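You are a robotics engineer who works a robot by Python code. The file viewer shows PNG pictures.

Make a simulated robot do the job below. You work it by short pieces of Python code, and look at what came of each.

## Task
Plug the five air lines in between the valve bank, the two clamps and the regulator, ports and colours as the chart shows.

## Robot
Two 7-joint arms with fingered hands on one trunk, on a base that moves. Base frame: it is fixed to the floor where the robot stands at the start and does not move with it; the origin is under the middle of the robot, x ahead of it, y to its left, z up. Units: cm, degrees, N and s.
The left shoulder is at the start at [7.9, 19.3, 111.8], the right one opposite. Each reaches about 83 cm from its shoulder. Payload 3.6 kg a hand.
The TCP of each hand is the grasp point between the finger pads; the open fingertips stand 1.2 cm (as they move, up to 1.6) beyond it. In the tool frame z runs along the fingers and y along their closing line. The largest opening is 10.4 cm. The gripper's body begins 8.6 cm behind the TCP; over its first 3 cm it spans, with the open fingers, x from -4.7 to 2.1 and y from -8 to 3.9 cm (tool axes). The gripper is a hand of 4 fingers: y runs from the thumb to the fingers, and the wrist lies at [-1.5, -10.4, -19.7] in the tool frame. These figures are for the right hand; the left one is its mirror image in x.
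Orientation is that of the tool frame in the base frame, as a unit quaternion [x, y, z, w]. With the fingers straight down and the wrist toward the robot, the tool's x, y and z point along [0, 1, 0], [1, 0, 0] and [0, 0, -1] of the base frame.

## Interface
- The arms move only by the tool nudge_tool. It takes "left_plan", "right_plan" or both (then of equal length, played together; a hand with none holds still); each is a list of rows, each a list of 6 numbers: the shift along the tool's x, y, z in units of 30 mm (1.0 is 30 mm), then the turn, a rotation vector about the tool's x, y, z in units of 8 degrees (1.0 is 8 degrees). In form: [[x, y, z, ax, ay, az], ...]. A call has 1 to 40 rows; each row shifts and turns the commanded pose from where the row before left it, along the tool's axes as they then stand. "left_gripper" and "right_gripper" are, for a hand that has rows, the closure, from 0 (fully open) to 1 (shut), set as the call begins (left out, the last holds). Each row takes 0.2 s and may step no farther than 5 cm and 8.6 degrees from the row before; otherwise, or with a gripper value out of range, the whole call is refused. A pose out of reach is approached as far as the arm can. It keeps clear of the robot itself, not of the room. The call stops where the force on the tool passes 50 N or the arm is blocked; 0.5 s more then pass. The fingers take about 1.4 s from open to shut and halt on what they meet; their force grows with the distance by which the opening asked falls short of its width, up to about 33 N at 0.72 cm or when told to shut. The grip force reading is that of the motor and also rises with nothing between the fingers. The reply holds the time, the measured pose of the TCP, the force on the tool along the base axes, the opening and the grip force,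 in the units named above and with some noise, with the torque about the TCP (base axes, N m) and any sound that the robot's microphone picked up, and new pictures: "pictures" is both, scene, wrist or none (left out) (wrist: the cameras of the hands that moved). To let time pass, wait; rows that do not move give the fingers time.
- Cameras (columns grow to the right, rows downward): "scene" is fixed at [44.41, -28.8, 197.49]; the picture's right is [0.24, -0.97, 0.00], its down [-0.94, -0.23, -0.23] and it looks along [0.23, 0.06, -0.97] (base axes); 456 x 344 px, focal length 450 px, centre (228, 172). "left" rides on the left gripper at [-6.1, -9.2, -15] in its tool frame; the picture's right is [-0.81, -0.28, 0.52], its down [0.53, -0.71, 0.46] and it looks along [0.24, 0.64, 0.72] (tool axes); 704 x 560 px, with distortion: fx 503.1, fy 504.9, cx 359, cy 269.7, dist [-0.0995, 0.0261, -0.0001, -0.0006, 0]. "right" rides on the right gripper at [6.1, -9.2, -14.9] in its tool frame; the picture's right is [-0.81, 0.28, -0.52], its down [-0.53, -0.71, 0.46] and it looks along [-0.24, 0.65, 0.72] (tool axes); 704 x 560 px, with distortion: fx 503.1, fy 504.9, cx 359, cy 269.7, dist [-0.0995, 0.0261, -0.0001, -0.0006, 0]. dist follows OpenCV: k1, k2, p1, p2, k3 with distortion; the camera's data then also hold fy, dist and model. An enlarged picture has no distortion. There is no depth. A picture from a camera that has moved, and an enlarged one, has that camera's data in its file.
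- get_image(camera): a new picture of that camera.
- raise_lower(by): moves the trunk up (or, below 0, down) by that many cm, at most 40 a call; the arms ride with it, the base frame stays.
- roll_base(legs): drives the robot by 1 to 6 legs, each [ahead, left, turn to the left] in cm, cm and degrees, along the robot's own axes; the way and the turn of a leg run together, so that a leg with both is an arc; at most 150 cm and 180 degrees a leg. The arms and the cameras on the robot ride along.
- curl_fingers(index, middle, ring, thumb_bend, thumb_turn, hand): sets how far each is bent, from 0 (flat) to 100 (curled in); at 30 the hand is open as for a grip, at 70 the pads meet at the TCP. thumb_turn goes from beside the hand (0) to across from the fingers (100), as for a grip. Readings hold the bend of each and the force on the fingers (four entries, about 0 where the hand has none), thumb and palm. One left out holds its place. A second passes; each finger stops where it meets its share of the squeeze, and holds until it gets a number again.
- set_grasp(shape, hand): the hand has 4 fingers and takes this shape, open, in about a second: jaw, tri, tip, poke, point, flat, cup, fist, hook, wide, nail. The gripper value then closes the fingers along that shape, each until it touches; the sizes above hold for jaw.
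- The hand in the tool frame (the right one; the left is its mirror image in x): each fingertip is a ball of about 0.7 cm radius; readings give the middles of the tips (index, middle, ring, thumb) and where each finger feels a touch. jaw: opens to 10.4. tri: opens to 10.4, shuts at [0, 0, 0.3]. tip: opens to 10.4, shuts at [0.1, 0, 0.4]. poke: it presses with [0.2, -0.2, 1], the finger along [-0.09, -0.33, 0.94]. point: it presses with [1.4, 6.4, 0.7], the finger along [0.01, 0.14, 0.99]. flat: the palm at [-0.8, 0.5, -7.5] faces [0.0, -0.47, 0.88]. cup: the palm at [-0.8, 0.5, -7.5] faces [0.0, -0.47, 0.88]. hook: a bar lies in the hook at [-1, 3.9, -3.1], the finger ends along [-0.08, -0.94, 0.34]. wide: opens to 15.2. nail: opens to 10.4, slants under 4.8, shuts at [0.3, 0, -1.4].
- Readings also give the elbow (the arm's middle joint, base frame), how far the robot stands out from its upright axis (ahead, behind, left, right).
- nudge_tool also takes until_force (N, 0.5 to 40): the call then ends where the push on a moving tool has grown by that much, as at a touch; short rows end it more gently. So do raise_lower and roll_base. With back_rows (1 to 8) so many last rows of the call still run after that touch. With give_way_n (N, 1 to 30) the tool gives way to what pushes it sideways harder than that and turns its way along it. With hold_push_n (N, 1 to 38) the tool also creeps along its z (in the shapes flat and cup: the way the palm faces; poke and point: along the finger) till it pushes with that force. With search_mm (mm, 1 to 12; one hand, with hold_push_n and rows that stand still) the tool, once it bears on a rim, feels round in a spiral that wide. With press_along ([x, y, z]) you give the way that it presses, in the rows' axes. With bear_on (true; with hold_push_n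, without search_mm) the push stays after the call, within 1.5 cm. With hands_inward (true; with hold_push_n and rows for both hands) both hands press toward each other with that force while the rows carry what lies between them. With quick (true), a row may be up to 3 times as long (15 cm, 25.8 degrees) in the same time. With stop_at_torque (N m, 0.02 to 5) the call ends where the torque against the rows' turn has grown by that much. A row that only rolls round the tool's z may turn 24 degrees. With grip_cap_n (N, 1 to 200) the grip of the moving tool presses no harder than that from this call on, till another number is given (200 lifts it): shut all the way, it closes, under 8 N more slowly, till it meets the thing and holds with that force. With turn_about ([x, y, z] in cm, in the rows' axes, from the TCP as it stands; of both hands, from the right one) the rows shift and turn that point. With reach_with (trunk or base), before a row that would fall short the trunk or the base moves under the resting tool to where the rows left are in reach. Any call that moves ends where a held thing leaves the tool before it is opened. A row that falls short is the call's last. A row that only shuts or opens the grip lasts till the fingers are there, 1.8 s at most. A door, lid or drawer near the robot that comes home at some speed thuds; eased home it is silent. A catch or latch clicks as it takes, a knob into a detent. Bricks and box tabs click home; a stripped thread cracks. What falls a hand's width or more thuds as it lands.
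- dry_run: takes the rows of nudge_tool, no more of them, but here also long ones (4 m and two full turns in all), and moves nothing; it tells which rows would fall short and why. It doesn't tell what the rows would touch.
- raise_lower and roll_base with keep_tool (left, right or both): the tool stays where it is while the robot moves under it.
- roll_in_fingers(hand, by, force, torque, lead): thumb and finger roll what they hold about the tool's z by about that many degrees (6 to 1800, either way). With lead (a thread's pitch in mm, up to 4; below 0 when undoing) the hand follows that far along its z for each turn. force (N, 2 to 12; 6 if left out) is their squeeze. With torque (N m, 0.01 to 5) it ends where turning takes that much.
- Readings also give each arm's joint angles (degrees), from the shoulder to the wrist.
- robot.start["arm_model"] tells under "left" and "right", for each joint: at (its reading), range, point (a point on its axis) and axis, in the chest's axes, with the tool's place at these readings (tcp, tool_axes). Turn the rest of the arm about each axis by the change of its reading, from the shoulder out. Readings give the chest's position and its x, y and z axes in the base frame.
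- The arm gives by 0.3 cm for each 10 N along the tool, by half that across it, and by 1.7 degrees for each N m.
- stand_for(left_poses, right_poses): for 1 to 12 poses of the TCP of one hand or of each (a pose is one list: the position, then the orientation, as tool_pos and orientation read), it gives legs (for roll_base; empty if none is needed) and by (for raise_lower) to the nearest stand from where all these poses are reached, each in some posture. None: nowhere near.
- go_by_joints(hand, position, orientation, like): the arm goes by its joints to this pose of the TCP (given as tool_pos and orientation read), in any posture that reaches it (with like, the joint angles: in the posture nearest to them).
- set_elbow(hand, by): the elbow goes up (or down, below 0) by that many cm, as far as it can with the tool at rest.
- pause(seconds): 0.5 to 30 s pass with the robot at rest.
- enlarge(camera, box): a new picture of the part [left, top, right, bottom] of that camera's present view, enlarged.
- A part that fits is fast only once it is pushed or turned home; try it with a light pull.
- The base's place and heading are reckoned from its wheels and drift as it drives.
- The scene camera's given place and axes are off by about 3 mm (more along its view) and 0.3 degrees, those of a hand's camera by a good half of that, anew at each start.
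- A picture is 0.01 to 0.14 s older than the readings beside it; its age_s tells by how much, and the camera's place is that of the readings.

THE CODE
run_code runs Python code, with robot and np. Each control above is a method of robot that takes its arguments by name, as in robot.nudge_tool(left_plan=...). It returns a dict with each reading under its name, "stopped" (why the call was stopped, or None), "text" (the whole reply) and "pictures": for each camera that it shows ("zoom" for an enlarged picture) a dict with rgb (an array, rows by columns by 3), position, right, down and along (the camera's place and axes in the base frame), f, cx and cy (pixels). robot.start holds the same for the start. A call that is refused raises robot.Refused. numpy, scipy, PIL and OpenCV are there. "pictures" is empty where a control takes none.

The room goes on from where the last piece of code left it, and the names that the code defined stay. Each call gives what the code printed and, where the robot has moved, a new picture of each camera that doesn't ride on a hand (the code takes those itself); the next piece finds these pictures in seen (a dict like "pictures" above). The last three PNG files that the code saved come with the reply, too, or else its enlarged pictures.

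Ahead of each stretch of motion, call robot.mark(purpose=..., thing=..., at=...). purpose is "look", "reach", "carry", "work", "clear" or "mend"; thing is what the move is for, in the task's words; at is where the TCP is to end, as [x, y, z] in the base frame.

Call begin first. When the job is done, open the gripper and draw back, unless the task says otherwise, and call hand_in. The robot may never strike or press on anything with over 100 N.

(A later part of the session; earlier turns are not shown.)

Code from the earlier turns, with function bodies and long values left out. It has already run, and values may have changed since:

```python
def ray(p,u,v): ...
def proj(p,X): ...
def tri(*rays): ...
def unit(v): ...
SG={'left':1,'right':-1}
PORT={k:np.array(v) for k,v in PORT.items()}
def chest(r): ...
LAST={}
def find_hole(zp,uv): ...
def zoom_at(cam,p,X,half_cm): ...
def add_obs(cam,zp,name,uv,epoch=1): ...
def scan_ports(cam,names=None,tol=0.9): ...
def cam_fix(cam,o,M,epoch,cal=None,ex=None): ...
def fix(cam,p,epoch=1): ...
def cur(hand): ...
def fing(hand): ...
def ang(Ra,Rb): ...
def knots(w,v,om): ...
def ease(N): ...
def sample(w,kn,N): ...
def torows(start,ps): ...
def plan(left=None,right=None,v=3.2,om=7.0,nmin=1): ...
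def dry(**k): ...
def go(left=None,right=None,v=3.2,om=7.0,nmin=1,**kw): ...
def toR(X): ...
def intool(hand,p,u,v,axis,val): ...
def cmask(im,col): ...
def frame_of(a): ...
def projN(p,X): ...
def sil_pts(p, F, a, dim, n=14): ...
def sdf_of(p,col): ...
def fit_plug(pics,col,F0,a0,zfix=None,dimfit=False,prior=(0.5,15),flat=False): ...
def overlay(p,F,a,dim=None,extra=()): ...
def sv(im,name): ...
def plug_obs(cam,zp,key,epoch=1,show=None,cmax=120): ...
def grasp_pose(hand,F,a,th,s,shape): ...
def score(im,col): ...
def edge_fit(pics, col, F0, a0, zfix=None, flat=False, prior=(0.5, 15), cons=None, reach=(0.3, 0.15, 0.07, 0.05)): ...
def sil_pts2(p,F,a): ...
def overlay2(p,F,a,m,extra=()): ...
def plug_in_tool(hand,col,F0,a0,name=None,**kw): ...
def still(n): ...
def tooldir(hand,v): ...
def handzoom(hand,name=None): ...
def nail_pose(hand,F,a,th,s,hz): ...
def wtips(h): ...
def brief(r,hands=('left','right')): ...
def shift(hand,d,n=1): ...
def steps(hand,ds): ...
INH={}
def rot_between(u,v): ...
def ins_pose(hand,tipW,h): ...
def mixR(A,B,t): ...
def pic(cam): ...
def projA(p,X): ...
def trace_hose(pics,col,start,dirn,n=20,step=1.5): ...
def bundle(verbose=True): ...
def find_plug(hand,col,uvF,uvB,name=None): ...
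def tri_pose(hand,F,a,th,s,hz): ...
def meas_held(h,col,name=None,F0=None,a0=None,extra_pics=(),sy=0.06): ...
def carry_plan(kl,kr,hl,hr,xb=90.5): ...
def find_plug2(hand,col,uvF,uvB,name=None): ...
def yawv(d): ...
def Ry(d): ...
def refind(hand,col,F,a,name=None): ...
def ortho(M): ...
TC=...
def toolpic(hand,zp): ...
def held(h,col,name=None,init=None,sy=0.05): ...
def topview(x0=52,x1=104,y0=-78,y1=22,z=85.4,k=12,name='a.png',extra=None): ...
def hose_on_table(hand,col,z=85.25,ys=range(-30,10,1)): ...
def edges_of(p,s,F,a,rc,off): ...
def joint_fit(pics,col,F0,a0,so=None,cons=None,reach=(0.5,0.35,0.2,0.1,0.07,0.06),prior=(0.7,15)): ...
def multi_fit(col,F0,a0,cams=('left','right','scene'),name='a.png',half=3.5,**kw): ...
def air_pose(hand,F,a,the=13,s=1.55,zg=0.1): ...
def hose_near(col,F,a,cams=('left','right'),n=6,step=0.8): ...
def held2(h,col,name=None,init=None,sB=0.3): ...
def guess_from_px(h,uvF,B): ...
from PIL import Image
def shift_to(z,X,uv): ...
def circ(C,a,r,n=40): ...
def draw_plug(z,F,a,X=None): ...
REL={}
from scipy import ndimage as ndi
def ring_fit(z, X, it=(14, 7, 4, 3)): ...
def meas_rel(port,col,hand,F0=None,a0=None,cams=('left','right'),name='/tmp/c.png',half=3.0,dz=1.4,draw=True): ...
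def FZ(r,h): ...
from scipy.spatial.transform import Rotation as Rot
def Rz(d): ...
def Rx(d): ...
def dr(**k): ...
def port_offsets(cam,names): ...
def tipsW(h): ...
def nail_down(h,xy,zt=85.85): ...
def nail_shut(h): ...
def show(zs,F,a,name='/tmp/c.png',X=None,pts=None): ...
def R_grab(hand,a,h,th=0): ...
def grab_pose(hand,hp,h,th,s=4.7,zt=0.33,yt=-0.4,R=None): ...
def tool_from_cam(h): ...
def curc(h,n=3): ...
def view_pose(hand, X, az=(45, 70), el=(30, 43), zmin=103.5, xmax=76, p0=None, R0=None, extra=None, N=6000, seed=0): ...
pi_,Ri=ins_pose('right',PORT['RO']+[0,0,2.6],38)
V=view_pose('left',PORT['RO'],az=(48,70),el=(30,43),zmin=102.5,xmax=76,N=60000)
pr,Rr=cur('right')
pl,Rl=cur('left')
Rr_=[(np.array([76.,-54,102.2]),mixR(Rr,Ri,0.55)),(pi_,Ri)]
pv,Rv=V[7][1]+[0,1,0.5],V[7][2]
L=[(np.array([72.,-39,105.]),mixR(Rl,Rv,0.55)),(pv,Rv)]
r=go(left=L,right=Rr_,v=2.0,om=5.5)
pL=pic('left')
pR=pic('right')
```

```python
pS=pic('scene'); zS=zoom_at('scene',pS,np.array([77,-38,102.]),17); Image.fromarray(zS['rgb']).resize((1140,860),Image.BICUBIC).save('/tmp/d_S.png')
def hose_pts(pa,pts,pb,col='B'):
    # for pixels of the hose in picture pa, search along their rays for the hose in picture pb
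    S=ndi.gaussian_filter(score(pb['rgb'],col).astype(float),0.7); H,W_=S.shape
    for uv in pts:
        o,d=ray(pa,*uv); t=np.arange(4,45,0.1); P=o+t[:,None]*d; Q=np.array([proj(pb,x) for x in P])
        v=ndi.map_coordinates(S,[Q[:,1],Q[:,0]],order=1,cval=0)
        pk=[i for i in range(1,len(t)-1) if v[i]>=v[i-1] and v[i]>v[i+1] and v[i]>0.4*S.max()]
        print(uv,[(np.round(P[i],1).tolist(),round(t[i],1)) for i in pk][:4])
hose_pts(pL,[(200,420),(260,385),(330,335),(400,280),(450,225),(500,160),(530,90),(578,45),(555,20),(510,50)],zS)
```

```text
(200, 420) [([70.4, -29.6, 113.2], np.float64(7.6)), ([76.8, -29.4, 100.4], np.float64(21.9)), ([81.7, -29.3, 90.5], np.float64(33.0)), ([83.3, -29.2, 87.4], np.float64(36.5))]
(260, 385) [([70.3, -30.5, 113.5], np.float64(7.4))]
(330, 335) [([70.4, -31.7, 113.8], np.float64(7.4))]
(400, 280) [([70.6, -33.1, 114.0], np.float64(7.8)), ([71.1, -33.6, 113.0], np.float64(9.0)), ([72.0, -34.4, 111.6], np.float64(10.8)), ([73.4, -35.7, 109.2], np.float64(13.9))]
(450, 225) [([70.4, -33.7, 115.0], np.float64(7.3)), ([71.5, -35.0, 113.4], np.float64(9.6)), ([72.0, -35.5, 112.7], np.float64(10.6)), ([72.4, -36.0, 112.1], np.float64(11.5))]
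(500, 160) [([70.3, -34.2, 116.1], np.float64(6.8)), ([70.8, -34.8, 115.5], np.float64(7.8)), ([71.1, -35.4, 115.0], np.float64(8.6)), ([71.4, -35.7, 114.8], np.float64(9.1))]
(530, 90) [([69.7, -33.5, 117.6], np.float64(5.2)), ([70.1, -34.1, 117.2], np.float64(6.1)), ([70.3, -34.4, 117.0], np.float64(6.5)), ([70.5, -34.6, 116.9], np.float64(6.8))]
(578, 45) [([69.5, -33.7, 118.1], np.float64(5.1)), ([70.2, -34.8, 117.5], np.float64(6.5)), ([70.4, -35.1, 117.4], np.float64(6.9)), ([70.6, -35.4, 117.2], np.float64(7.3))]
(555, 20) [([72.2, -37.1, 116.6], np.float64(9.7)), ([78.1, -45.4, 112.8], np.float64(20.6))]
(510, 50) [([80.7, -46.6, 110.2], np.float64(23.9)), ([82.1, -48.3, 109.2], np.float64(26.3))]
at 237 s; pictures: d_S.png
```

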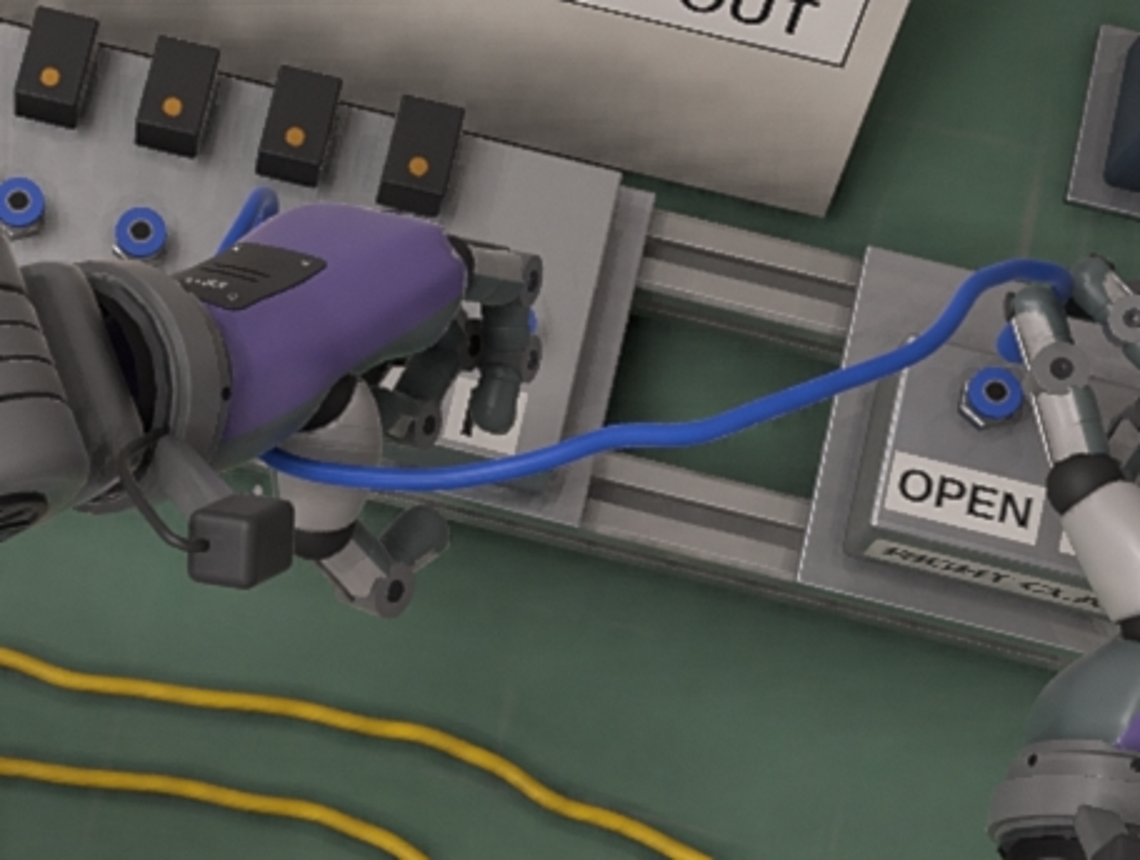

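```python
def cam_of(hand,p,R):
    c,M=TC[hand]; M=R@M
    return dict(position=p+R@c,right=M[:,0],down=M[:,1],along=M[:,2])
def px_of(hand,p,R,X):
    c=cam_of(hand,p,R); d=X-c['position']; v=np.array([d@c['right'],d@c['down'],d@c['along']])
    e=-d; return np.array([359+503*v[0]/v[2],270+505*v[1]/v[2]]),np.degrees(np.arctan2(SG[hand]*e[1],-e[0])),np.degrees(np.arcsin(e[2]/np.linalg.norm(e))),np.linalg.norm(e)
pl,Rl=cur('left')
p2=pl+np.array([1.0,9.5,7.5]); R2=Rx(-8)@Rl
print(px_of('left',p2,R2,PORT['RO']), R2[:,2])
robot.mark(purpose='mend',thing='blue air line, hose leaning on the left thumb',at=list(map(float,p2)))
if dr(left=[(p2,R2)]):
    r=go(left=[(p2,R2)],v=1.8); r=robot.pause(seconds=1.0); brief(r); print(r['right_fingertips'])
    pL=pic('left'); Image.fromarray(pL['rgb']).save('/tmp/d_L.png')
    pS=pic('scene'); zS=zoom_at('scene',pS,np.array([77,-38,102.]),20); Image.fromarray(zS['rgb']).resize((912,688),Image.BICUBIC).save('/tmp/d_S.png')
```

```text
(array([503.44, 286.72]), np.float64(64.07733774719372), np.float64(40.83402028353415), np.float64(49.850668419376156)) [-0.2  -0.64 -0.74]
DRY: every row is in reach
stopped: stopped in row 10 (left hand): the force on the tool passed its limit at 52 N (the readings are from after the stop); the commanded pose is now the measured one t 238.8 []
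  left [74.46, -28.47, 108.01] [0.754, 0.543, -0.318, 0.188] F [10.6, -9.2, -15.8]  T [-0.49, 0.34, -0.58] open 3.61 grip 0.1 q [91.6, 50.7, -56.3, 97.6, 98.1, -59.1, 35.1] elb [47.45, 4.7, 114.07]
   left err [-0.46 -2.67 -3.21] 4.32 rows 10
clock: 238.8
left_tool_pos: [74.46, -28.47, 108.01]
left_orientation: [0.754, 0.543, -0.318, 0.188]
left_contact_force: [10.6, -9.2, -15.8]
left_torque: [-0.49, 0.34, -0.58]
left_opening: 3.61
left_finger_force: 0.1
left_shape: nail
left_bend: [70.0, 93.0, 95.0, 42.0, 100.0]
left_finger forces: [0.0, 0.0, 0.0, 0.0, 0.0, 0.0]
left_fingertips: [[-0.23, 2.31, -1.45], [0.94, -0.47, -4.68], [2.52, -0.66, -5.47], [-0.2, -2.6, -1.38]]
left_joint angles: [91.6, 50.7, -56.3, 97.6, 98.1, -59.1, 35.1]
left_elbow: [47.45, 4.7, 114.07]
right_tool_pos: [84.39, -50.78, 103.24]
right_orientation: [0.664, 0.209, 0.667, -0.266]
right_contact_force: [-2.5, 3.5, 1.5]
right_torque: [-0.03, -0.06, 0.02]
right_opening: 0.0
right_finger_force: 18.2
right_shape: tri
right_bend: [73.0, 72.0, 100.0, 70.0, 100.0]
right_finger forces: [0.0, 0.3, 0.2, 0.1, 0.0, 0.1]
right_fingertips: [[0.61, -0.69, 0.03], [-0.69, 0.07, 0.31], [-2.46, -0.4, -6.49], [0.14, -1.63, 0.53]]
right_joint angles: [35.5, -8.4, 4.2, 107.0, 9.9, -30.0, 76.6]
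right_elbow: [35.3, -51.91, 91.29]
left joints allow a turn about the tool's z of: [110.0, -140.0]
trunk travel left (down, up): [-44.0, 9.6]
robot x, y, heading: [20.37, -36.78, -0.6]
stands out: [65.3, 26.0, 49.5, 26.0]
chest position: [25.08, -36.96, 121.9]
chest axes: [[0.9108, -0.0061, -0.4128], [0.0069, 1.0, 0.0004], [0.4128, -0.0032, 0.9108]]
stops so far: 1, the hardest at 52 N
stopped in row 10 (left hand): the force on the tool passed its limit at 52 N (the readings are from after the stop); the commanded pose is now the measured one
stopped: None t 239.9 []
  left [74.63, -28.44, 108.02] [0.753, 0.546, -0.316, 0.189] F [10.0, -10.3, -14.1] [9.7, -9.63, -14.89] T [-0.44, 0.4, -0.53] open 3.72 grip 0.0 q [91.6, 50.8, -56.3, 98.0, 97.7, -58.8, 35.4] elb [47.22, 4.58, 114.34]
  right [84.33, -50.72, 103.17] [0.665, 0.208, 0.666, -0.265] F [-1.9, 4.8, 0.7] [-2.25, 4.2, 1.6] T [-0.06, -0.03, 0.05] open 0.0 grip 18.1 q [35.5, -8.4, 4.2, 107.0, 9.9, -30.0, 76.6] elb [35.3, -51.91, 91.29]
[[0.61, -0.69, 0.03], [-0.69, 0.07, 0.31], [-2.46, -0.4, -6.49], [0.14, -1.63, 0.53]]
at 240 s; hardest force stop 52 N; pictures: scene, d_L.png, d_S.png
```

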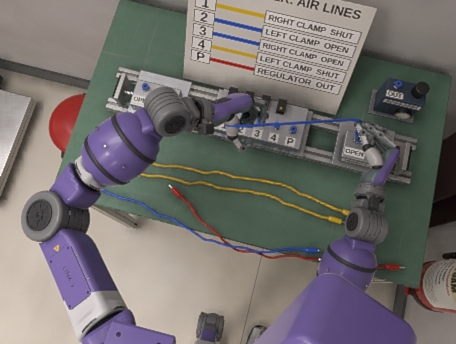

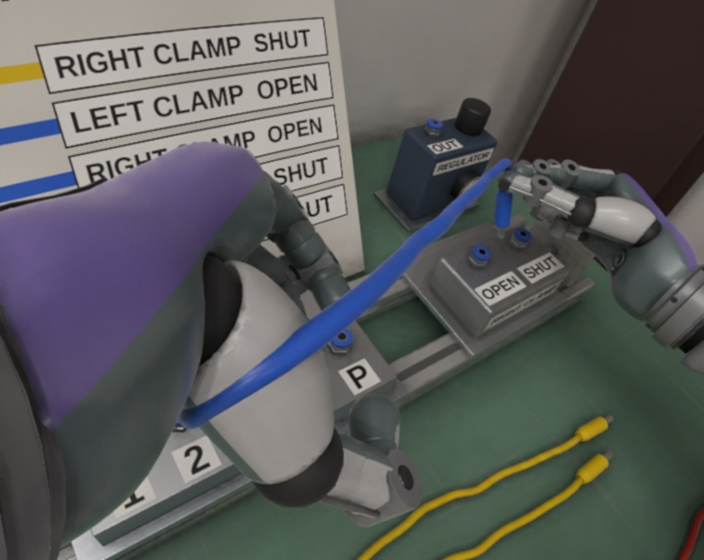

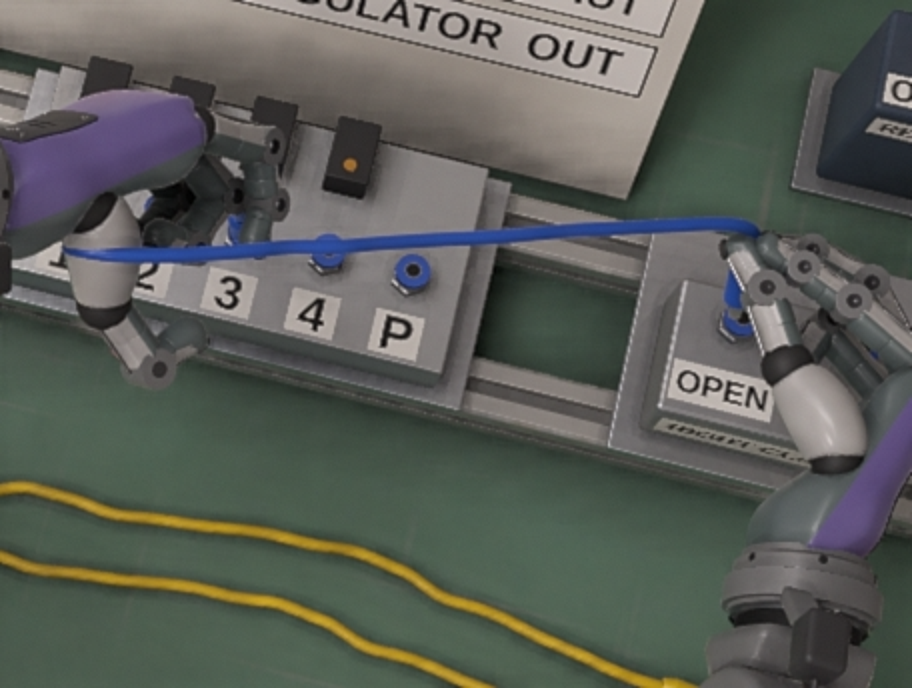

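```python
robot.mark(purpose='mend',thing='blue air line, hose hooked on the left thumb',at=[75.6,-32.5,105.8])
r=robot.nudge_tool(left_plan=steps('left',[np.array([0.25,-1.0,-0.55])]*4)); brief(r); print(r['right_fingertips'],r['right_finger forces'])
pL=pic('left'); pR=pic('right'); pS=pic('scene')
p,R=curc('right')
zL=zoom_at('left',pL,p-2.5*R[:,0],6); zR=zoom_at('right',pR,p-3*R[:,0],6)
W=Image.new('RGB',(1408,563)); W.paste(Image.fromarray(zL['rgb']),(0,0)); W.paste(Image.fromarray(zR['rgb']),(704,0)); W.save('/tmp/c.png')
zS=zoom_at('scene',pS,np.array([77,-36,102.]),20); Image.fromarray(zS['rgb']).resize((912,688),Image.BICUBIC).save('/tmp/d_S.png')
Image.fromarray(pL['rgb']).save('/tmp/d_L.png')
```

```text
stopped: None t 241.5 []
  left [75.65, -31.73, 106.44] [0.752, 0.552, -0.305, 0.193] F [-0.1, 0.4, -0.5]  T [0.0, 0.03, -0.03] open 3.43 grip 0.0 q [91.6, 45.7, -58.6, 97.0, 91.0, -56.3, 39.9] elb [49.37, 2.78, 113.54]
  right [84.13, -51.02, 103.0] [0.666, 0.207, 0.666, -0.264] F [-0.3, -0.4, -0.3]  T [-0.03, 0.0, 0.02] open 0.0 grip 8.3 q [35.4, -8.4, 4.5, 107.0, 9.8, -30.1, 76.7] elb [35.64, -52.21, 91.57]
[[0.59, -0.74, 0.08], [-0.85, 0.15, 0.28], [-2.46, -0.4, -6.49], [0.24, -1.51, 0.69]] [0.0, 1.0, 0.1, 0.1, 0.0, 0.0]
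at 242 s; pictures: scene, c.png, d_S.png, d_L.png
```

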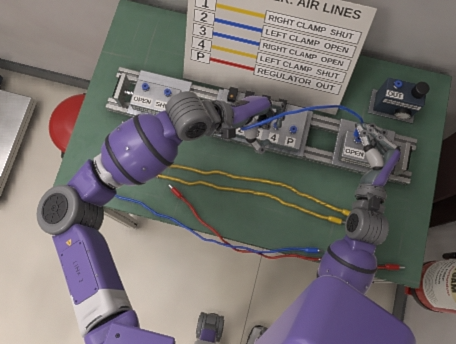

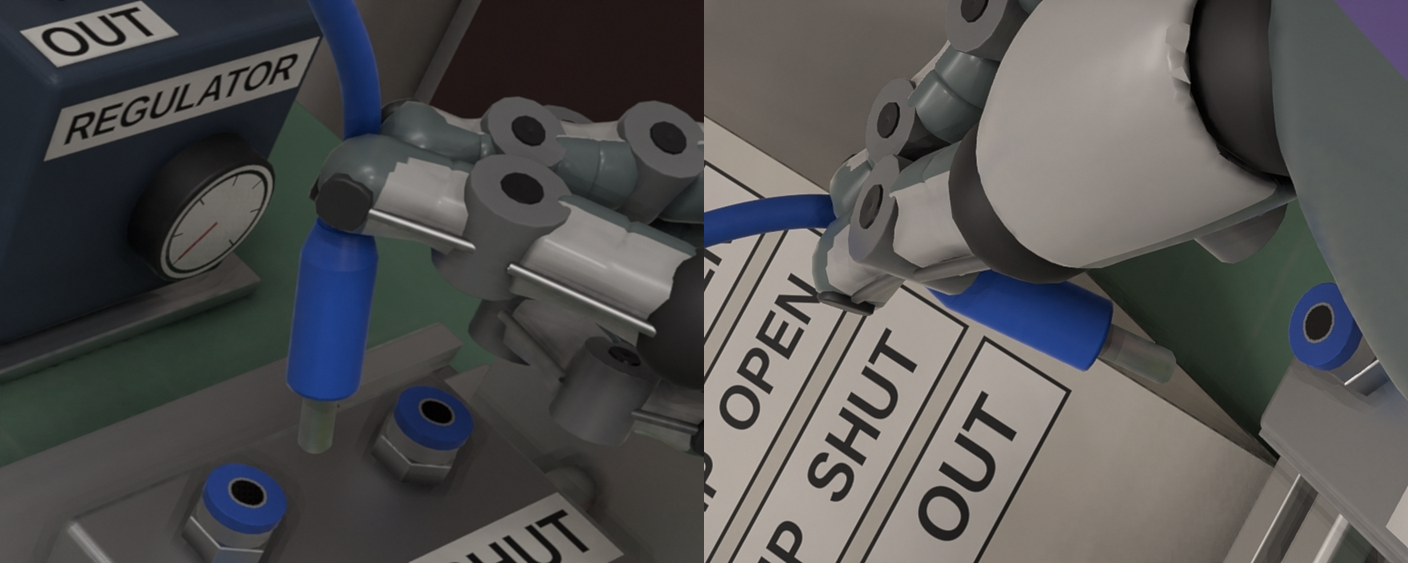

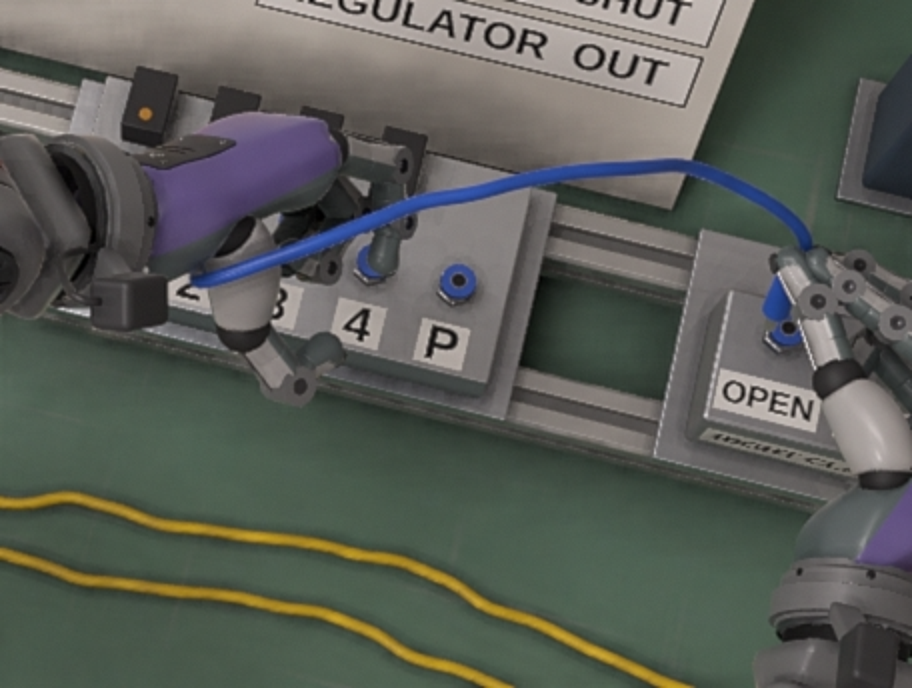

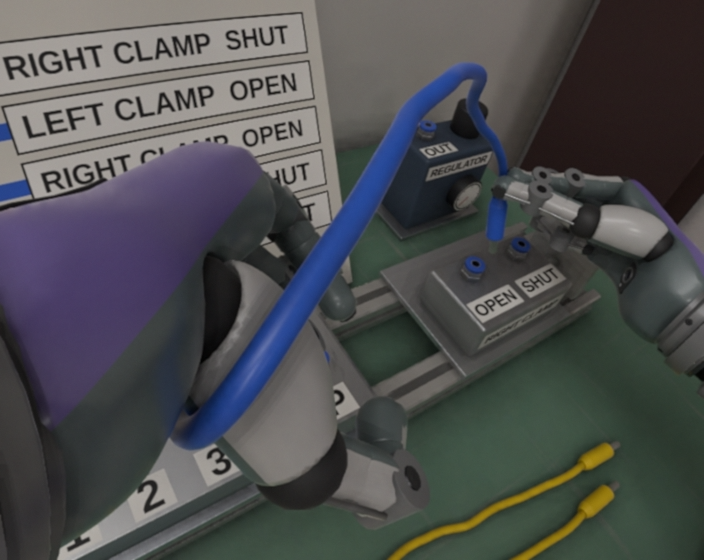

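```python
X=PORT['RO']
tp,e=tri(ray(zL,315,444),ray(zR,1163-704,365)); Fp,e2=tri(ray(zL,323,381),ray(zR,1095-704,337)); print(tp-X,e,Fp-X,e2)
a0=unit(np.array([0,0.1,-1.])); 
F,a=meas_rel('RO','B','right',tp-1.4*a0,a0,half=4.0,dz=2.8)
```

```text
[-1.7   1.38  3.98] [0.108, 0.108] [-1.33  1.49  5.24] [0.052, 0.052]
left ring grow -0.1 n 90 rms 0.42 shift [ 0.13  0.2  -0.13]
right ring grow -1.3 n 69 rms 0.41 shift [-0.11  0.35 -0.09]
tip-hole [-0.74  1.95  4.08] F-hole [-1.2   1.83  5.4 ] axis [ 0.33  0.09 -0.94] tilt 19.8 cost 17.9 inhand [-3.83 -1.14 -0.14] [-0.94  0.21  0.29]
at 242 s; pictures: c.png
```

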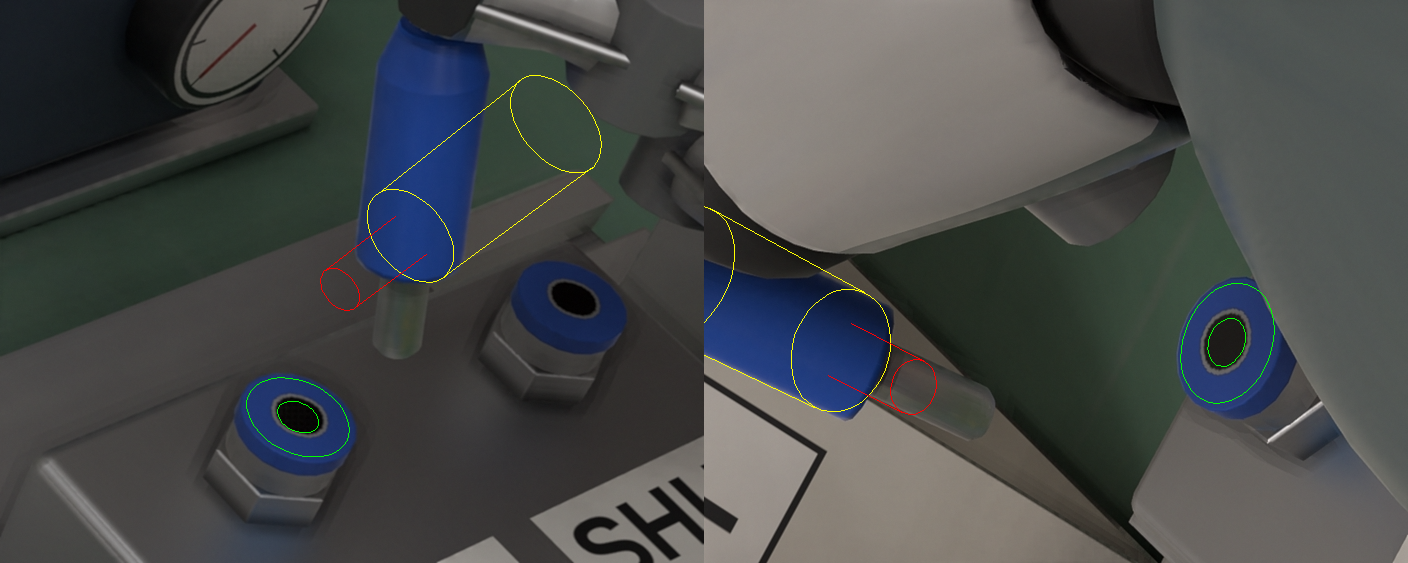

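```python
z1,z2=REL['zs']
tp,e=tri(ray(z1,398,343),ray(z2,271,413)); Fp,e2=tri(ray(z1,409,252),ray(z2,160,358)); print(tp-X,e,Fp-X,e2)
a0=unit(tp-Fp); print(a0)
def refit(zs,col,F0,a0,hand,port,name='/tmp/c.png',**kw):
    out=joint_fit(zs,col,F0,a0,so=[1e-3]*len(zs),**kw); F,a=out[0],unit(out[1]); X=PORT[port]; p,R=curc(hand,1)
    print('tip-hole',F+1.4*a-X,'axis',a,'tilt %.1f'%np.degrees(np.arccos(-a[2])),'cost',out[5],'inhand',R.T@(F-p),R.T@a)
    show(zs,F,a,name,X); return F,a
F,a=refit([z1,z2],'B',Fp,a0,'right','RO',reach=(0.2,0.15,0.1,0.07,0.06))
```

```text
[-1.68  1.73  3.9 ] [0.001, 0.001] [-1.26  1.78  5.14] [0.006, 0.006]
[-0.32 -0.04 -0.95]
tip-hole [-1.7   1.71  3.77] axis [-0.29 -0.06 -0.95] tilt 17.3 cost 17.8 inhand [-4.21 -0.89 -0.05] [-0.95 -0.06 -0.29]
at 242 s; pictures: c.png
```

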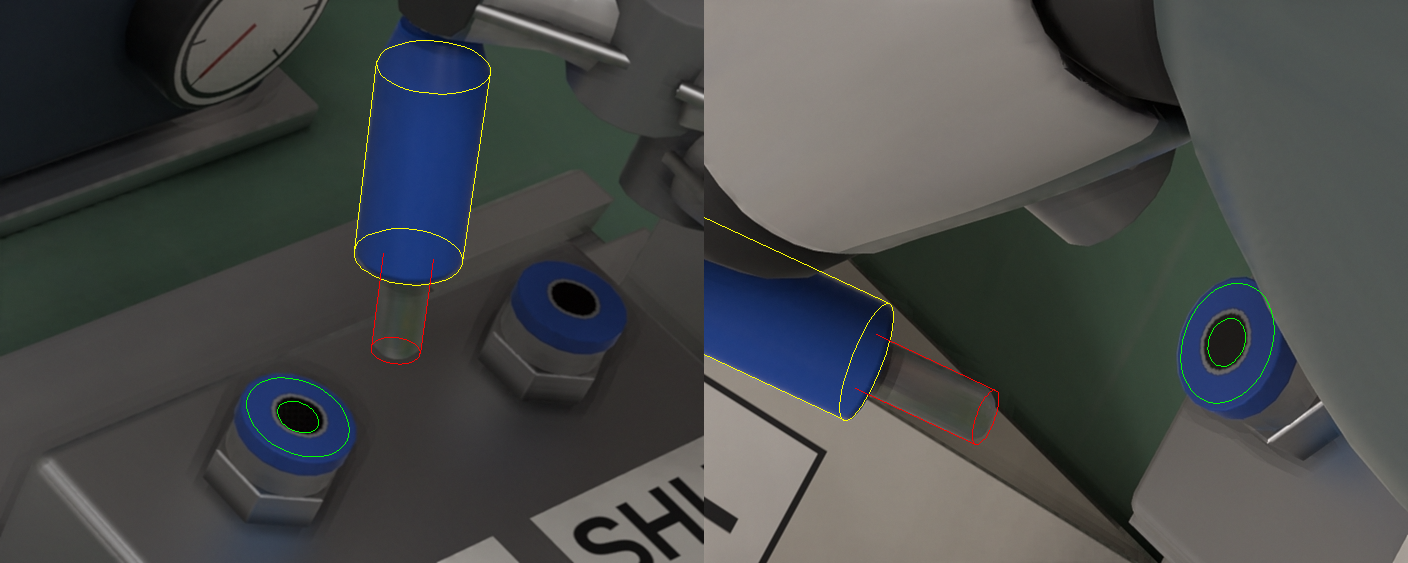

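```python
def corr_pose(hand,F,a,port,dz,resid=0.0,yaw=0.0,dxy=(0,0)):
    # the pose that stands the plug upright (leaving resid degrees) with its tip dz over the hole; relative to the commanded pose
    p,R=curc(hand,1); tip=F+1.4*a; dn=np.array([0,0,-1.]); ax=np.cross(a,dn); an=np.degrees(np.arcsin(np.linalg.norm(ax)))
    Q=Rot.from_rotvec(unit(ax)*np.radians(max(0,an-resid))).as_matrix() if an>resid else np.eye(3)
    Q=Rz(yaw)@Q; T=PORT[port]+[dxy[0],dxy[1],dz]
    return (p,R),(T+Q@(p-tip),Q@R),(T-1.4*(Q@a),Q@a)
def rel_rows(p0,R0,targets,v=1.5,om=5.0):
    rows=[]; p,R=p0,R0
    for pt,Rt in targets:
        n=max(1,int(np.ceil(max(np.linalg.norm(pt-p)/v,ang(R,Rt)/om)))); ps,Rs=p.copy(),R.copy()
        for i in range(1,n+1):
            pi_=ps+(pt-ps)*i/n; Ri_=mixR(Rs,Rt,i/n)
            rows.append(list(R.T@(pi_-p)/3)+list(np.degrees(Rot.from_matrix(R.T@Ri_).as_rotvec())/8)); p,R=pi_,Ri_
    return rows
(p0,R0),(p1,R1),(F1,a1)=corr_pose('right',F,a,'RO',0.9,resid=5.5,yaw=-11)
print(p1,R1[:,2],F1,a1)
rows=rel_rows(p0,R0,[(p1,R1)],v=0.9,om=3)
d=robot.dry_run(right_plan=rows); print(d['text'][:200])
robot.mark(purpose='carry',thing='blue air line, plug to right clamp OPEN',at=list(map(float,p1)))
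r=robot.nudge_tool(right_plan=rows,until_force=4); brief(r); print(r['right_fingertips'])
F,a=meas_rel('RO','B','right',F1,a1,half=3.2,dz=1.8)
```

```text
[ 84.18 -52.88 100.31] [0.86 0.47 0.21] [ 84.53 -51.76  96.17] [-0.1 -0.  -1. ]
every row is in reach
right fingertips at the last pose, as now bent (base frame): [[84.0, -52.4, 100.9], [84.9, -52.8, 99.5], [79.2, -55.5, 96.5], [84.2, -51.4, 100.6]]
stopped: None t 243.4 []
  left [75.66, -31.72, 106.46] [0.752, 0.552, -0.304, 0.193] F [0.4, -0.4, 0.6]  T [0.02, -0.05, -0.01] open 3.14 grip 0.0 q [91.7, 45.7, -58.6, 97.1, 91.0, -56.4, 40.0] elb [49.28, 2.56, 113.34]
  right [84.38, -52.93, 100.28] [0.606, 0.16, 0.757, -0.184] F [-0.3, -0.8, -0.8]  T [0.01, 0.01, 0.04] open 0.0 grip 8.1 q [33.6, -14.6, 8.0, 94.4, -1.2, -0.9, 81.9] elb [34.4, -49.07, 91.54]
[[0.57, -0.69, -0.01], [-0.88, 0.08, 0.37], [-2.46, -0.4, -6.49], [0.24, -1.51, 0.69]]
left ring grow -0.1 n 81 rms 0.50 shift [ 0.15  0.22 -0.14]
right ring grow -1.6 n 82 rms 0.83 shift [-0.09  0.45 -0.19]
tip-hole [0.14 0.2  0.84] F-hole [0.25 0.19 2.23] axis [-0.08  0.01 -1.  ] tilt 4.4 cost 17.6 inhand [-4.25 -1.15 -0.03] [-0.96 -0.06 -0.28]
at 243 s; pictures: scene, c.png
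```

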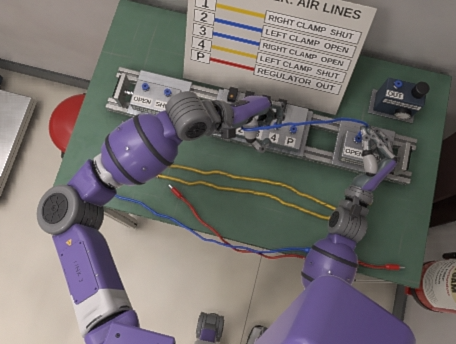

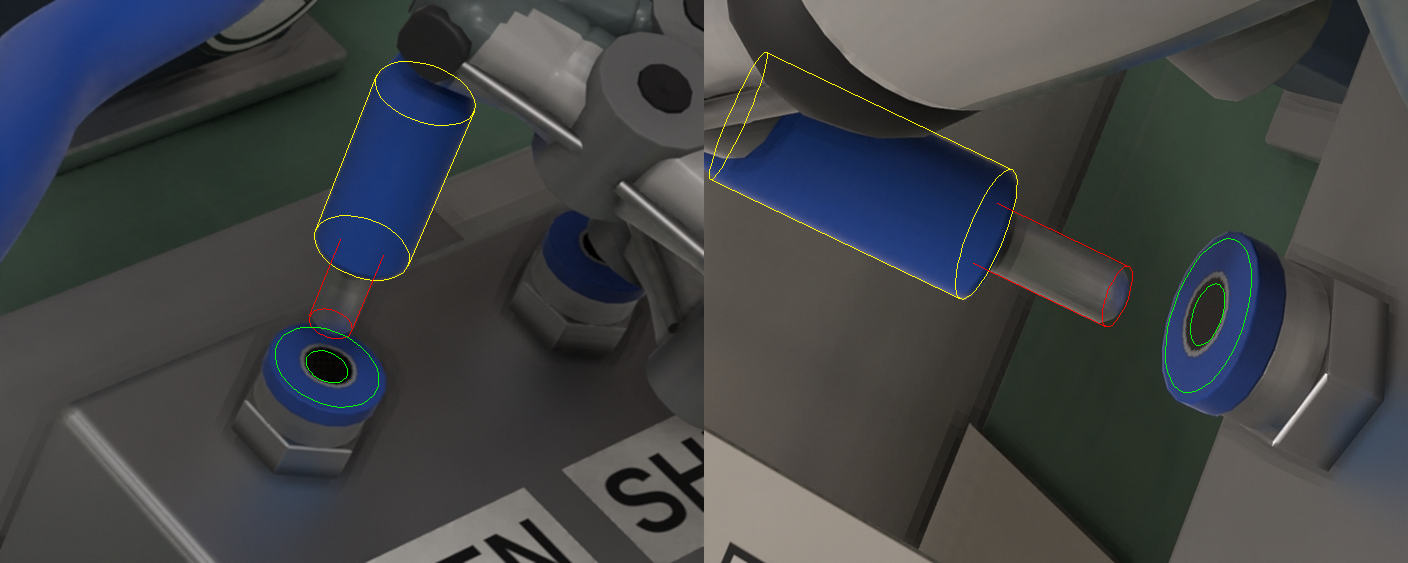

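```python
def move_rel(hand,d,n=1,**kw):
    p,R=curc(hand,1); rows=[list(R.T@np.array(d,float)/3/n)+[0,0,0]]*n
    return robot.nudge_tool(**{hand+'_plan':rows},**kw)
d=np.array([-0.14,-0.2,-0.58]); r=move_rel('right',d,2); brief(r,('right',))
F,a=meas_rel('RO','B','right',F+d,a,half=3.0,dz=1.6)
```

```text
stopped: None t 244.3 []
  right [84.4, -53.21, 99.81] [0.607, 0.161, 0.756, -0.184] F [-0.8, 0.6, -0.6]  T [-0.05, -0.02, 0.06] open 0.0 grip 7.9 q [33.4, -14.0, 8.0, 93.6, -0.8, 0.0, 82.1] elb [33.93, -49.46, 91.54]
left ring grow -0.2 n 80 rms 0.41 shift [ 0.14  0.22 -0.14]
right ring grow -1.8 n 68 rms 0.81 shift [-0.11  0.42 -0.23]
tip-hole [ 0.02 -0.02  0.26] F-hole [ 0.13 -0.03  1.66] axis [-0.08  0.01 -1.  ] tilt 4.5 cost 21.4 inhand [-4.33 -1.27 -0.13] [-0.96 -0.06 -0.27]
at 244 s; pictures: scene, c.png
```

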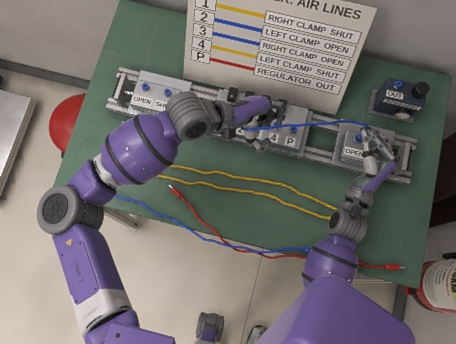

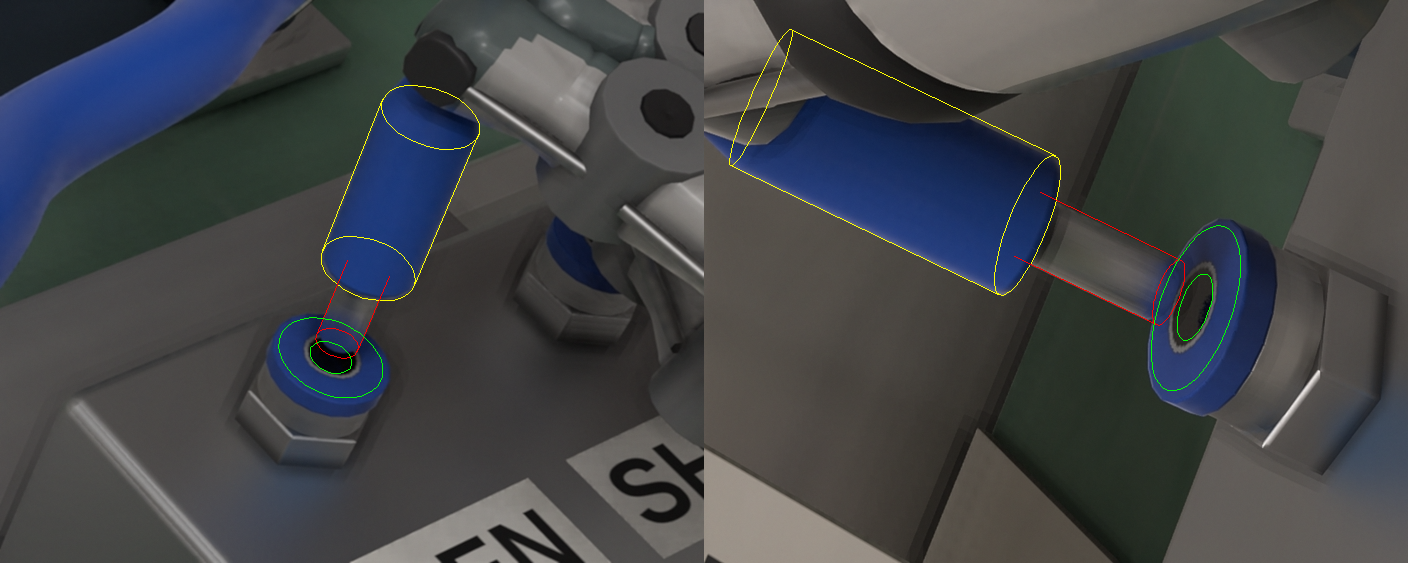

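```python
robot.mark(purpose='work',thing='blue air line plug, into right clamp OPEN',at=[84.3,-53.2,98.0])
p,R=curc('right',1)
ds=[[0,0.01,-0.25],[-0.02,0,-0.25],[-0.05,0,-0.25],[-0.05,0,-0.25],[-0.05,0,-0.2]]
r=robot.nudge_tool(right_plan=[list(R.T@np.array(d)/3)+[0,0,0] for d in ds],until_force=4.5); brief(r); print(r['right_fingertips'],r['right_finger forces'])
p2,_=curc('right',1); print(p2-p)
F,a=meas_rel('RO','B','right',F+(p2-p),a,half=3.2,dz=1.8,draw='both')
```

```text
stopped: stopped in row 5 (right hand): the force on the tool changed by as much as was asked; the commanded pose now lies on the row's line, as far along as the tool got t 246.0 []
  left [75.66, -31.75, 106.42] [0.752, 0.552, -0.304, 0.193] F [0.2, -0.5, -0.9]  T [0.01, 0.05, -0.02] open 3.17 grip 0.0 q [91.7, 45.7, -58.6, 97.1, 91.0, -56.4, 40.0] elb [49.28, 2.56, 113.34]
  right [84.15, -53.14, 98.89] [0.604, 0.162, 0.758, -0.184] F [-0.1, 1.2, 0.3]  T [-0.05, -0.08, 0.0] open 0.0 grip 14.9 q [32.9, -13.6, 7.9, 92.2, -0.4, 2.0, 82.2] elb [34.14, -49.45, 91.55]
[[0.61, -0.69, 0.03], [-0.66, 0.02, 0.4], [-2.46, -0.4, -6.49], [0.23, -1.42, 0.62]] [0.0, 1.0, 0.1, 0.0, 0.0, 0.1]
[-0.2   0.03 -0.97]
left ring grow -0.1 n 73 rms 0.43 shift [ 0.14  0.22 -0.14]
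right ring grow -1.6 n 80 rms 0.79 shift [-0.06  0.35 -0.13]
tip-hole [-0.    0.   -0.45] F-hole [ 0.07 -0.03  0.95] axis [-0.05  0.02 -1.  ] tilt 3.4 cost 26.6 inhand [-4.15 -1.13  0.02] [-0.97 -0.07 -0.25]
at 246 s; pictures: scene, c.png
```

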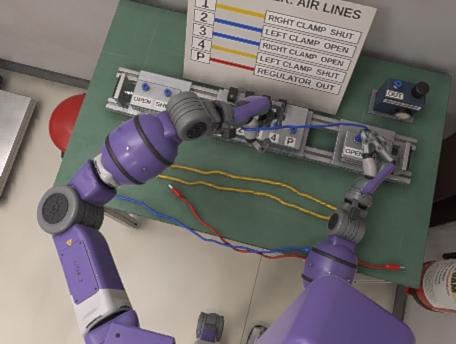

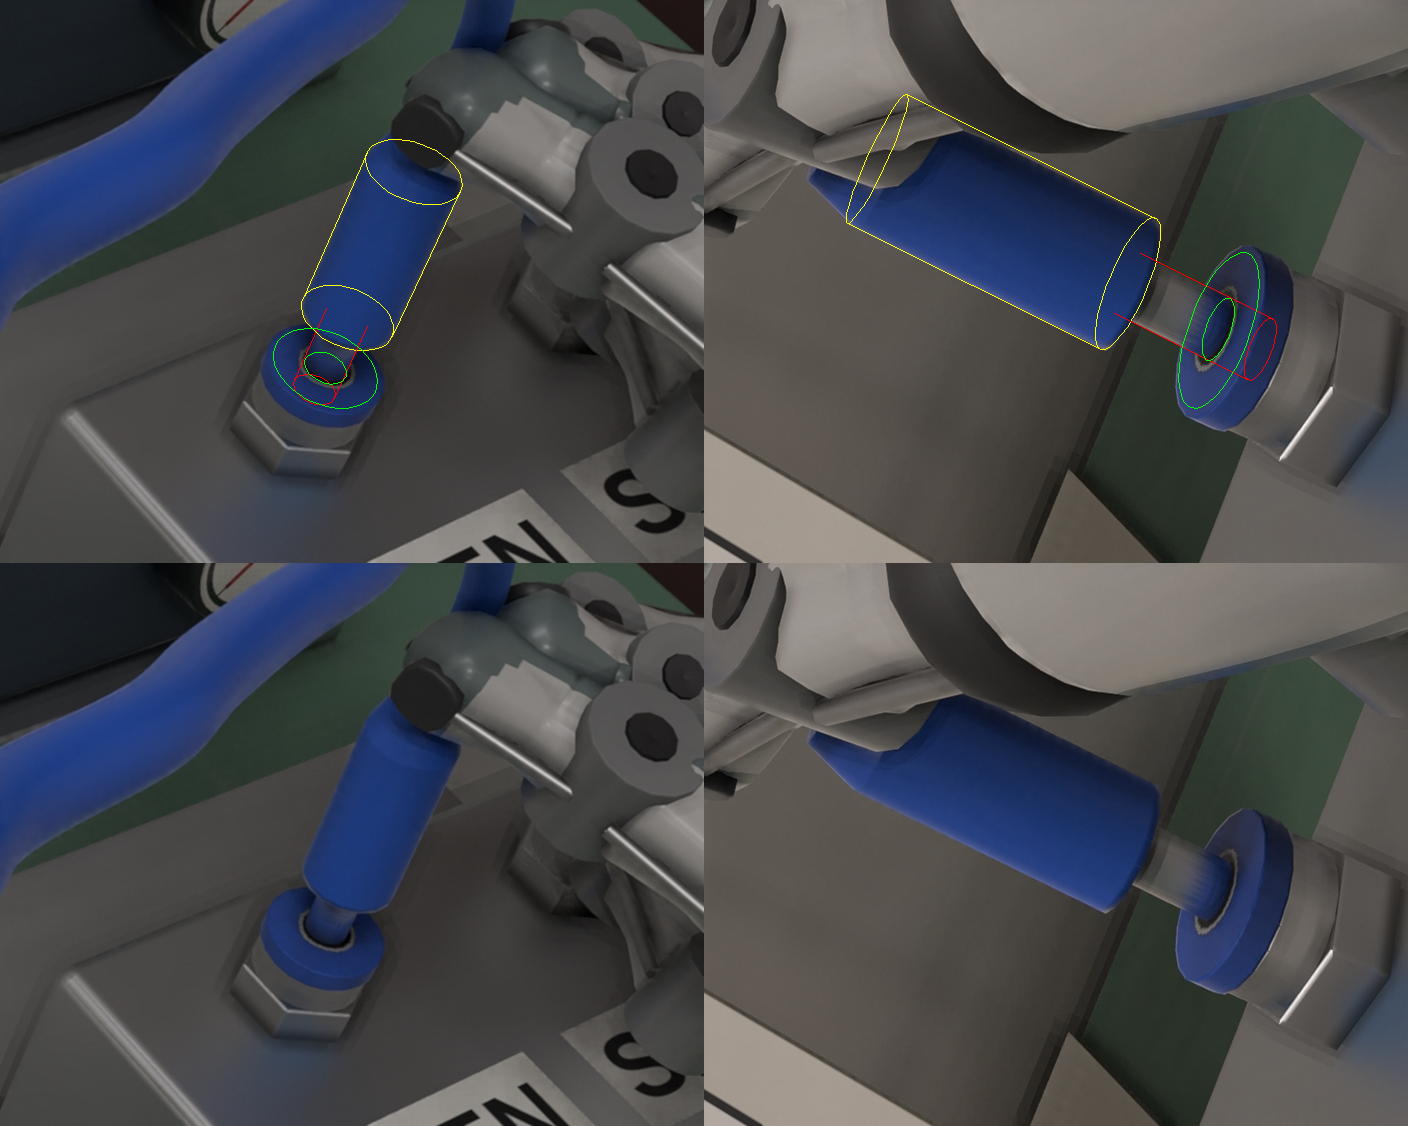

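```python
def heard(r): return [l for l in r['text'].split('\n') if 'heard' in l]
def depth_fit(port,col,hand,F,a,**kw):
    return meas_rel(port,col,hand,F,a,**kw)
for k in range(5):
    p,R=curc('right',1)
    row=list(R.T@np.array([-0.02,0,-0.2])/3)
    rot=[0,0,0]
    if k<2:
        w=R.T@(unit(np.cross([0,0,1.],R[:,2]))*1.2); rot=list(w/8)
    r=robot.nudge_tool(right_plan=[row+rot]*2+still(2),until_force=12); brief(r,('right',)); print(r['right_fingertips'],r['right_finger forces'])
    if heard(r): break
    F,a=meas_rel('RO','B','right',F+[0,0,-0.15],a,half=3.2,dz=1.8,draw='both')
    if np.degrees(np.arccos(-a[2]))>9 or r['stopped'] or FZ(r,'right')[2]>16: break
def look_port(port,cams=('left','right'),half=3.5,dz=2.0,name='/tmp/c.png'):
    zs=[zoom_at(c,pic(c),PORT[port]+[0,0,dz],half) for c in cams]
    ims=[Image.fromarray(z['rgb']) for z in zs]
    W=Image.new('RGB',(sum(i.size[0] for i in ims),max(i.size[1] for i in ims))); x=0
    for i in ims: W.paste(i,(x,0)); x+=i.size[0]
    W.save(name); return zs
if heard(r): look_port('RO')
```

```text
stopped: None t 247.3 []
  right [84.32, -53.3, 98.69] [0.621, 0.165, 0.744, -0.182] F [-0.1, 0.2, 3.0] [0.37, 0.55, 3.43] T [0.01, -0.04, -0.02] open 0.0 grip 18.1 q [32.6, -13.7, 8.0, 93.7, -1.0, -1.1, 81.4] elb [33.66, -49.37, 91.44]
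[[0.78, -0.75, 0.12], [-0.66, 0.02, 0.4], [-2.46, -0.4, -6.49], [0.23, -1.42, 0.62]] [0.1, 0.4, 0.1, 0.0, 0.1, 0.1]
left ring grow -0.1 n 68 rms 0.51 shift [ 0.15  0.23 -0.15]
right ring grow -1.4 n 80 rms 0.83 shift [-0.04  0.44 -0.07]
tip-hole [-0.01  0.01 -0.65] F-hole [ 0.06 -0.03  0.75] axis [-0.05  0.03 -1.  ] tilt 3.2 cost 29.6 inhand [-4.13 -1.34  0.12] [-0.98 -0.07 -0.2 ]
stopped: None t 248.3 []
  right [84.08, -53.22, 98.41] [0.635, 0.171, 0.732, -0.176] F [-0.1, 1.2, 7.1] [0.3, 0.52, 6.11] T [0.02, -0.08, 0.01] open 0.0 grip 18.2 q [32.4, -13.8, 8.1, 95.1, -1.8, -3.9, 80.5] elb [33.92, -49.39, 91.27]
[[0.72, -0.74, 0.08], [-0.78, 0.04, 0.35], [-2.46, -0.4, -6.49], [0.23, -1.42, 0.62]] [0.0, 0.9, 0.0, 0.1, 0.0, 0.0]
left ring grow -0.0 n 66 rms 0.34 shift [ 0.14  0.21 -0.14]
right ring grow -1.6 n 75 rms 0.73 shift [-0.09  0.4  -0.19]
tip-hole [-0.01  0.01 -0.79] F-hole [ 0.03 -0.03  0.6 ] axis [-0.03  0.03 -1.  ] tilt 2.4 cost 28.8 inhand [-4.   -1.2   0.45] [-0.99 -0.07 -0.14]
stopped: None t 249.4 []
  right [84.11, -53.15, 98.3] [0.633, 0.17, 0.734, -0.177] F [0.0, 0.4, 8.8] [-0.18, 0.41, 9.23] T [0.05, -0.06, 0.0] open 0.0 grip 18.0 q [32.3, -13.8, 8.0, 94.8, -1.7, -3.3, 80.6] elb [33.55, -49.58, 91.15]
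[[0.72, -0.74, 0.08], [-0.78, 0.04, 0.35], [-2.46, -0.4, -6.49], [0.23, -1.42, 0.62]] [0.0, 0.8, 0.1, 0.0, 0.1, 0.1]
left ring grow 0.1 n 66 rms 0.53 shift [ 0.14  0.22 -0.14]
right ring grow -1.8 n 76 rms 0.75 shift [-0.05  0.47 -0.1 ]
tip-hole [-0.01  0.   -0.86] F-hole [ 0.01 -0.03  0.54] axis [-0.01  0.02 -1.  ] tilt 1.6 cost 29.0 inhand [-3.95 -1.15  0.36] [-0.99 -0.05 -0.14]
stopped: None t 250.6 []
  right [84.06, -53.21, 98.08] [0.631, 0.17, 0.735, -0.178] F [0.0, 1.5, 12.3] [0.0, 1.06, 12.7] T [0.05, -0.09, 0.03] open 0.0 grip 18.2 q [32.1, -13.6, 8.0, 94.3, -1.4, -2.5, 80.7] elb [33.72, -49.56, 91.16]
[[0.79, -0.67, 0.13], [-0.88, 0.1, 0.4], [-2.46, -0.4, -6.49], [0.23, -1.42, 0.62]] [0.1, 1.2, 0.0, 0.1, 0.0, 0.0]
left ring grow 0.0 n 66 rms 0.47 shift [ 0.24  0.21 -0.08]
right ring grow -1.2 n 70 rms 0.70 shift [-0.06  0.34 -0.13]
tip-hole [-0.    0.01 -0.94] F-hole [-0.02 -0.04  0.46] axis [ 0.01  0.04 -1.  ] tilt 2.3 cost 17.7 inhand [-3.81 -1.18  0.41] [-0.99 -0.05 -0.12]
stopped: None t 251.6 ['heard: snap']
  right [84.02, -53.09, 97.7] [0.631, 0.172, 0.735, -0.176] F [0.2, 1.8, 13.1] [-0.06, 1.67, 12.04] T [0.05, -0.14, 0.03] open 0.0 grip 17.8 q [32.0, -13.5, 8.0, 93.5, -1.3, -1.6, 80.7] elb [33.68, -48.89, 91.05]
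[[0.79, -0.67, 0.13], [-0.88, 0.1, 0.4], [-2.46, -0.4, -6.49], [0.23, -1.42, 0.62]] [0.0, 2.2, 0.0, 0.0, 0.0, 0.0]
at 252 s; pictures: scene, c.png
```

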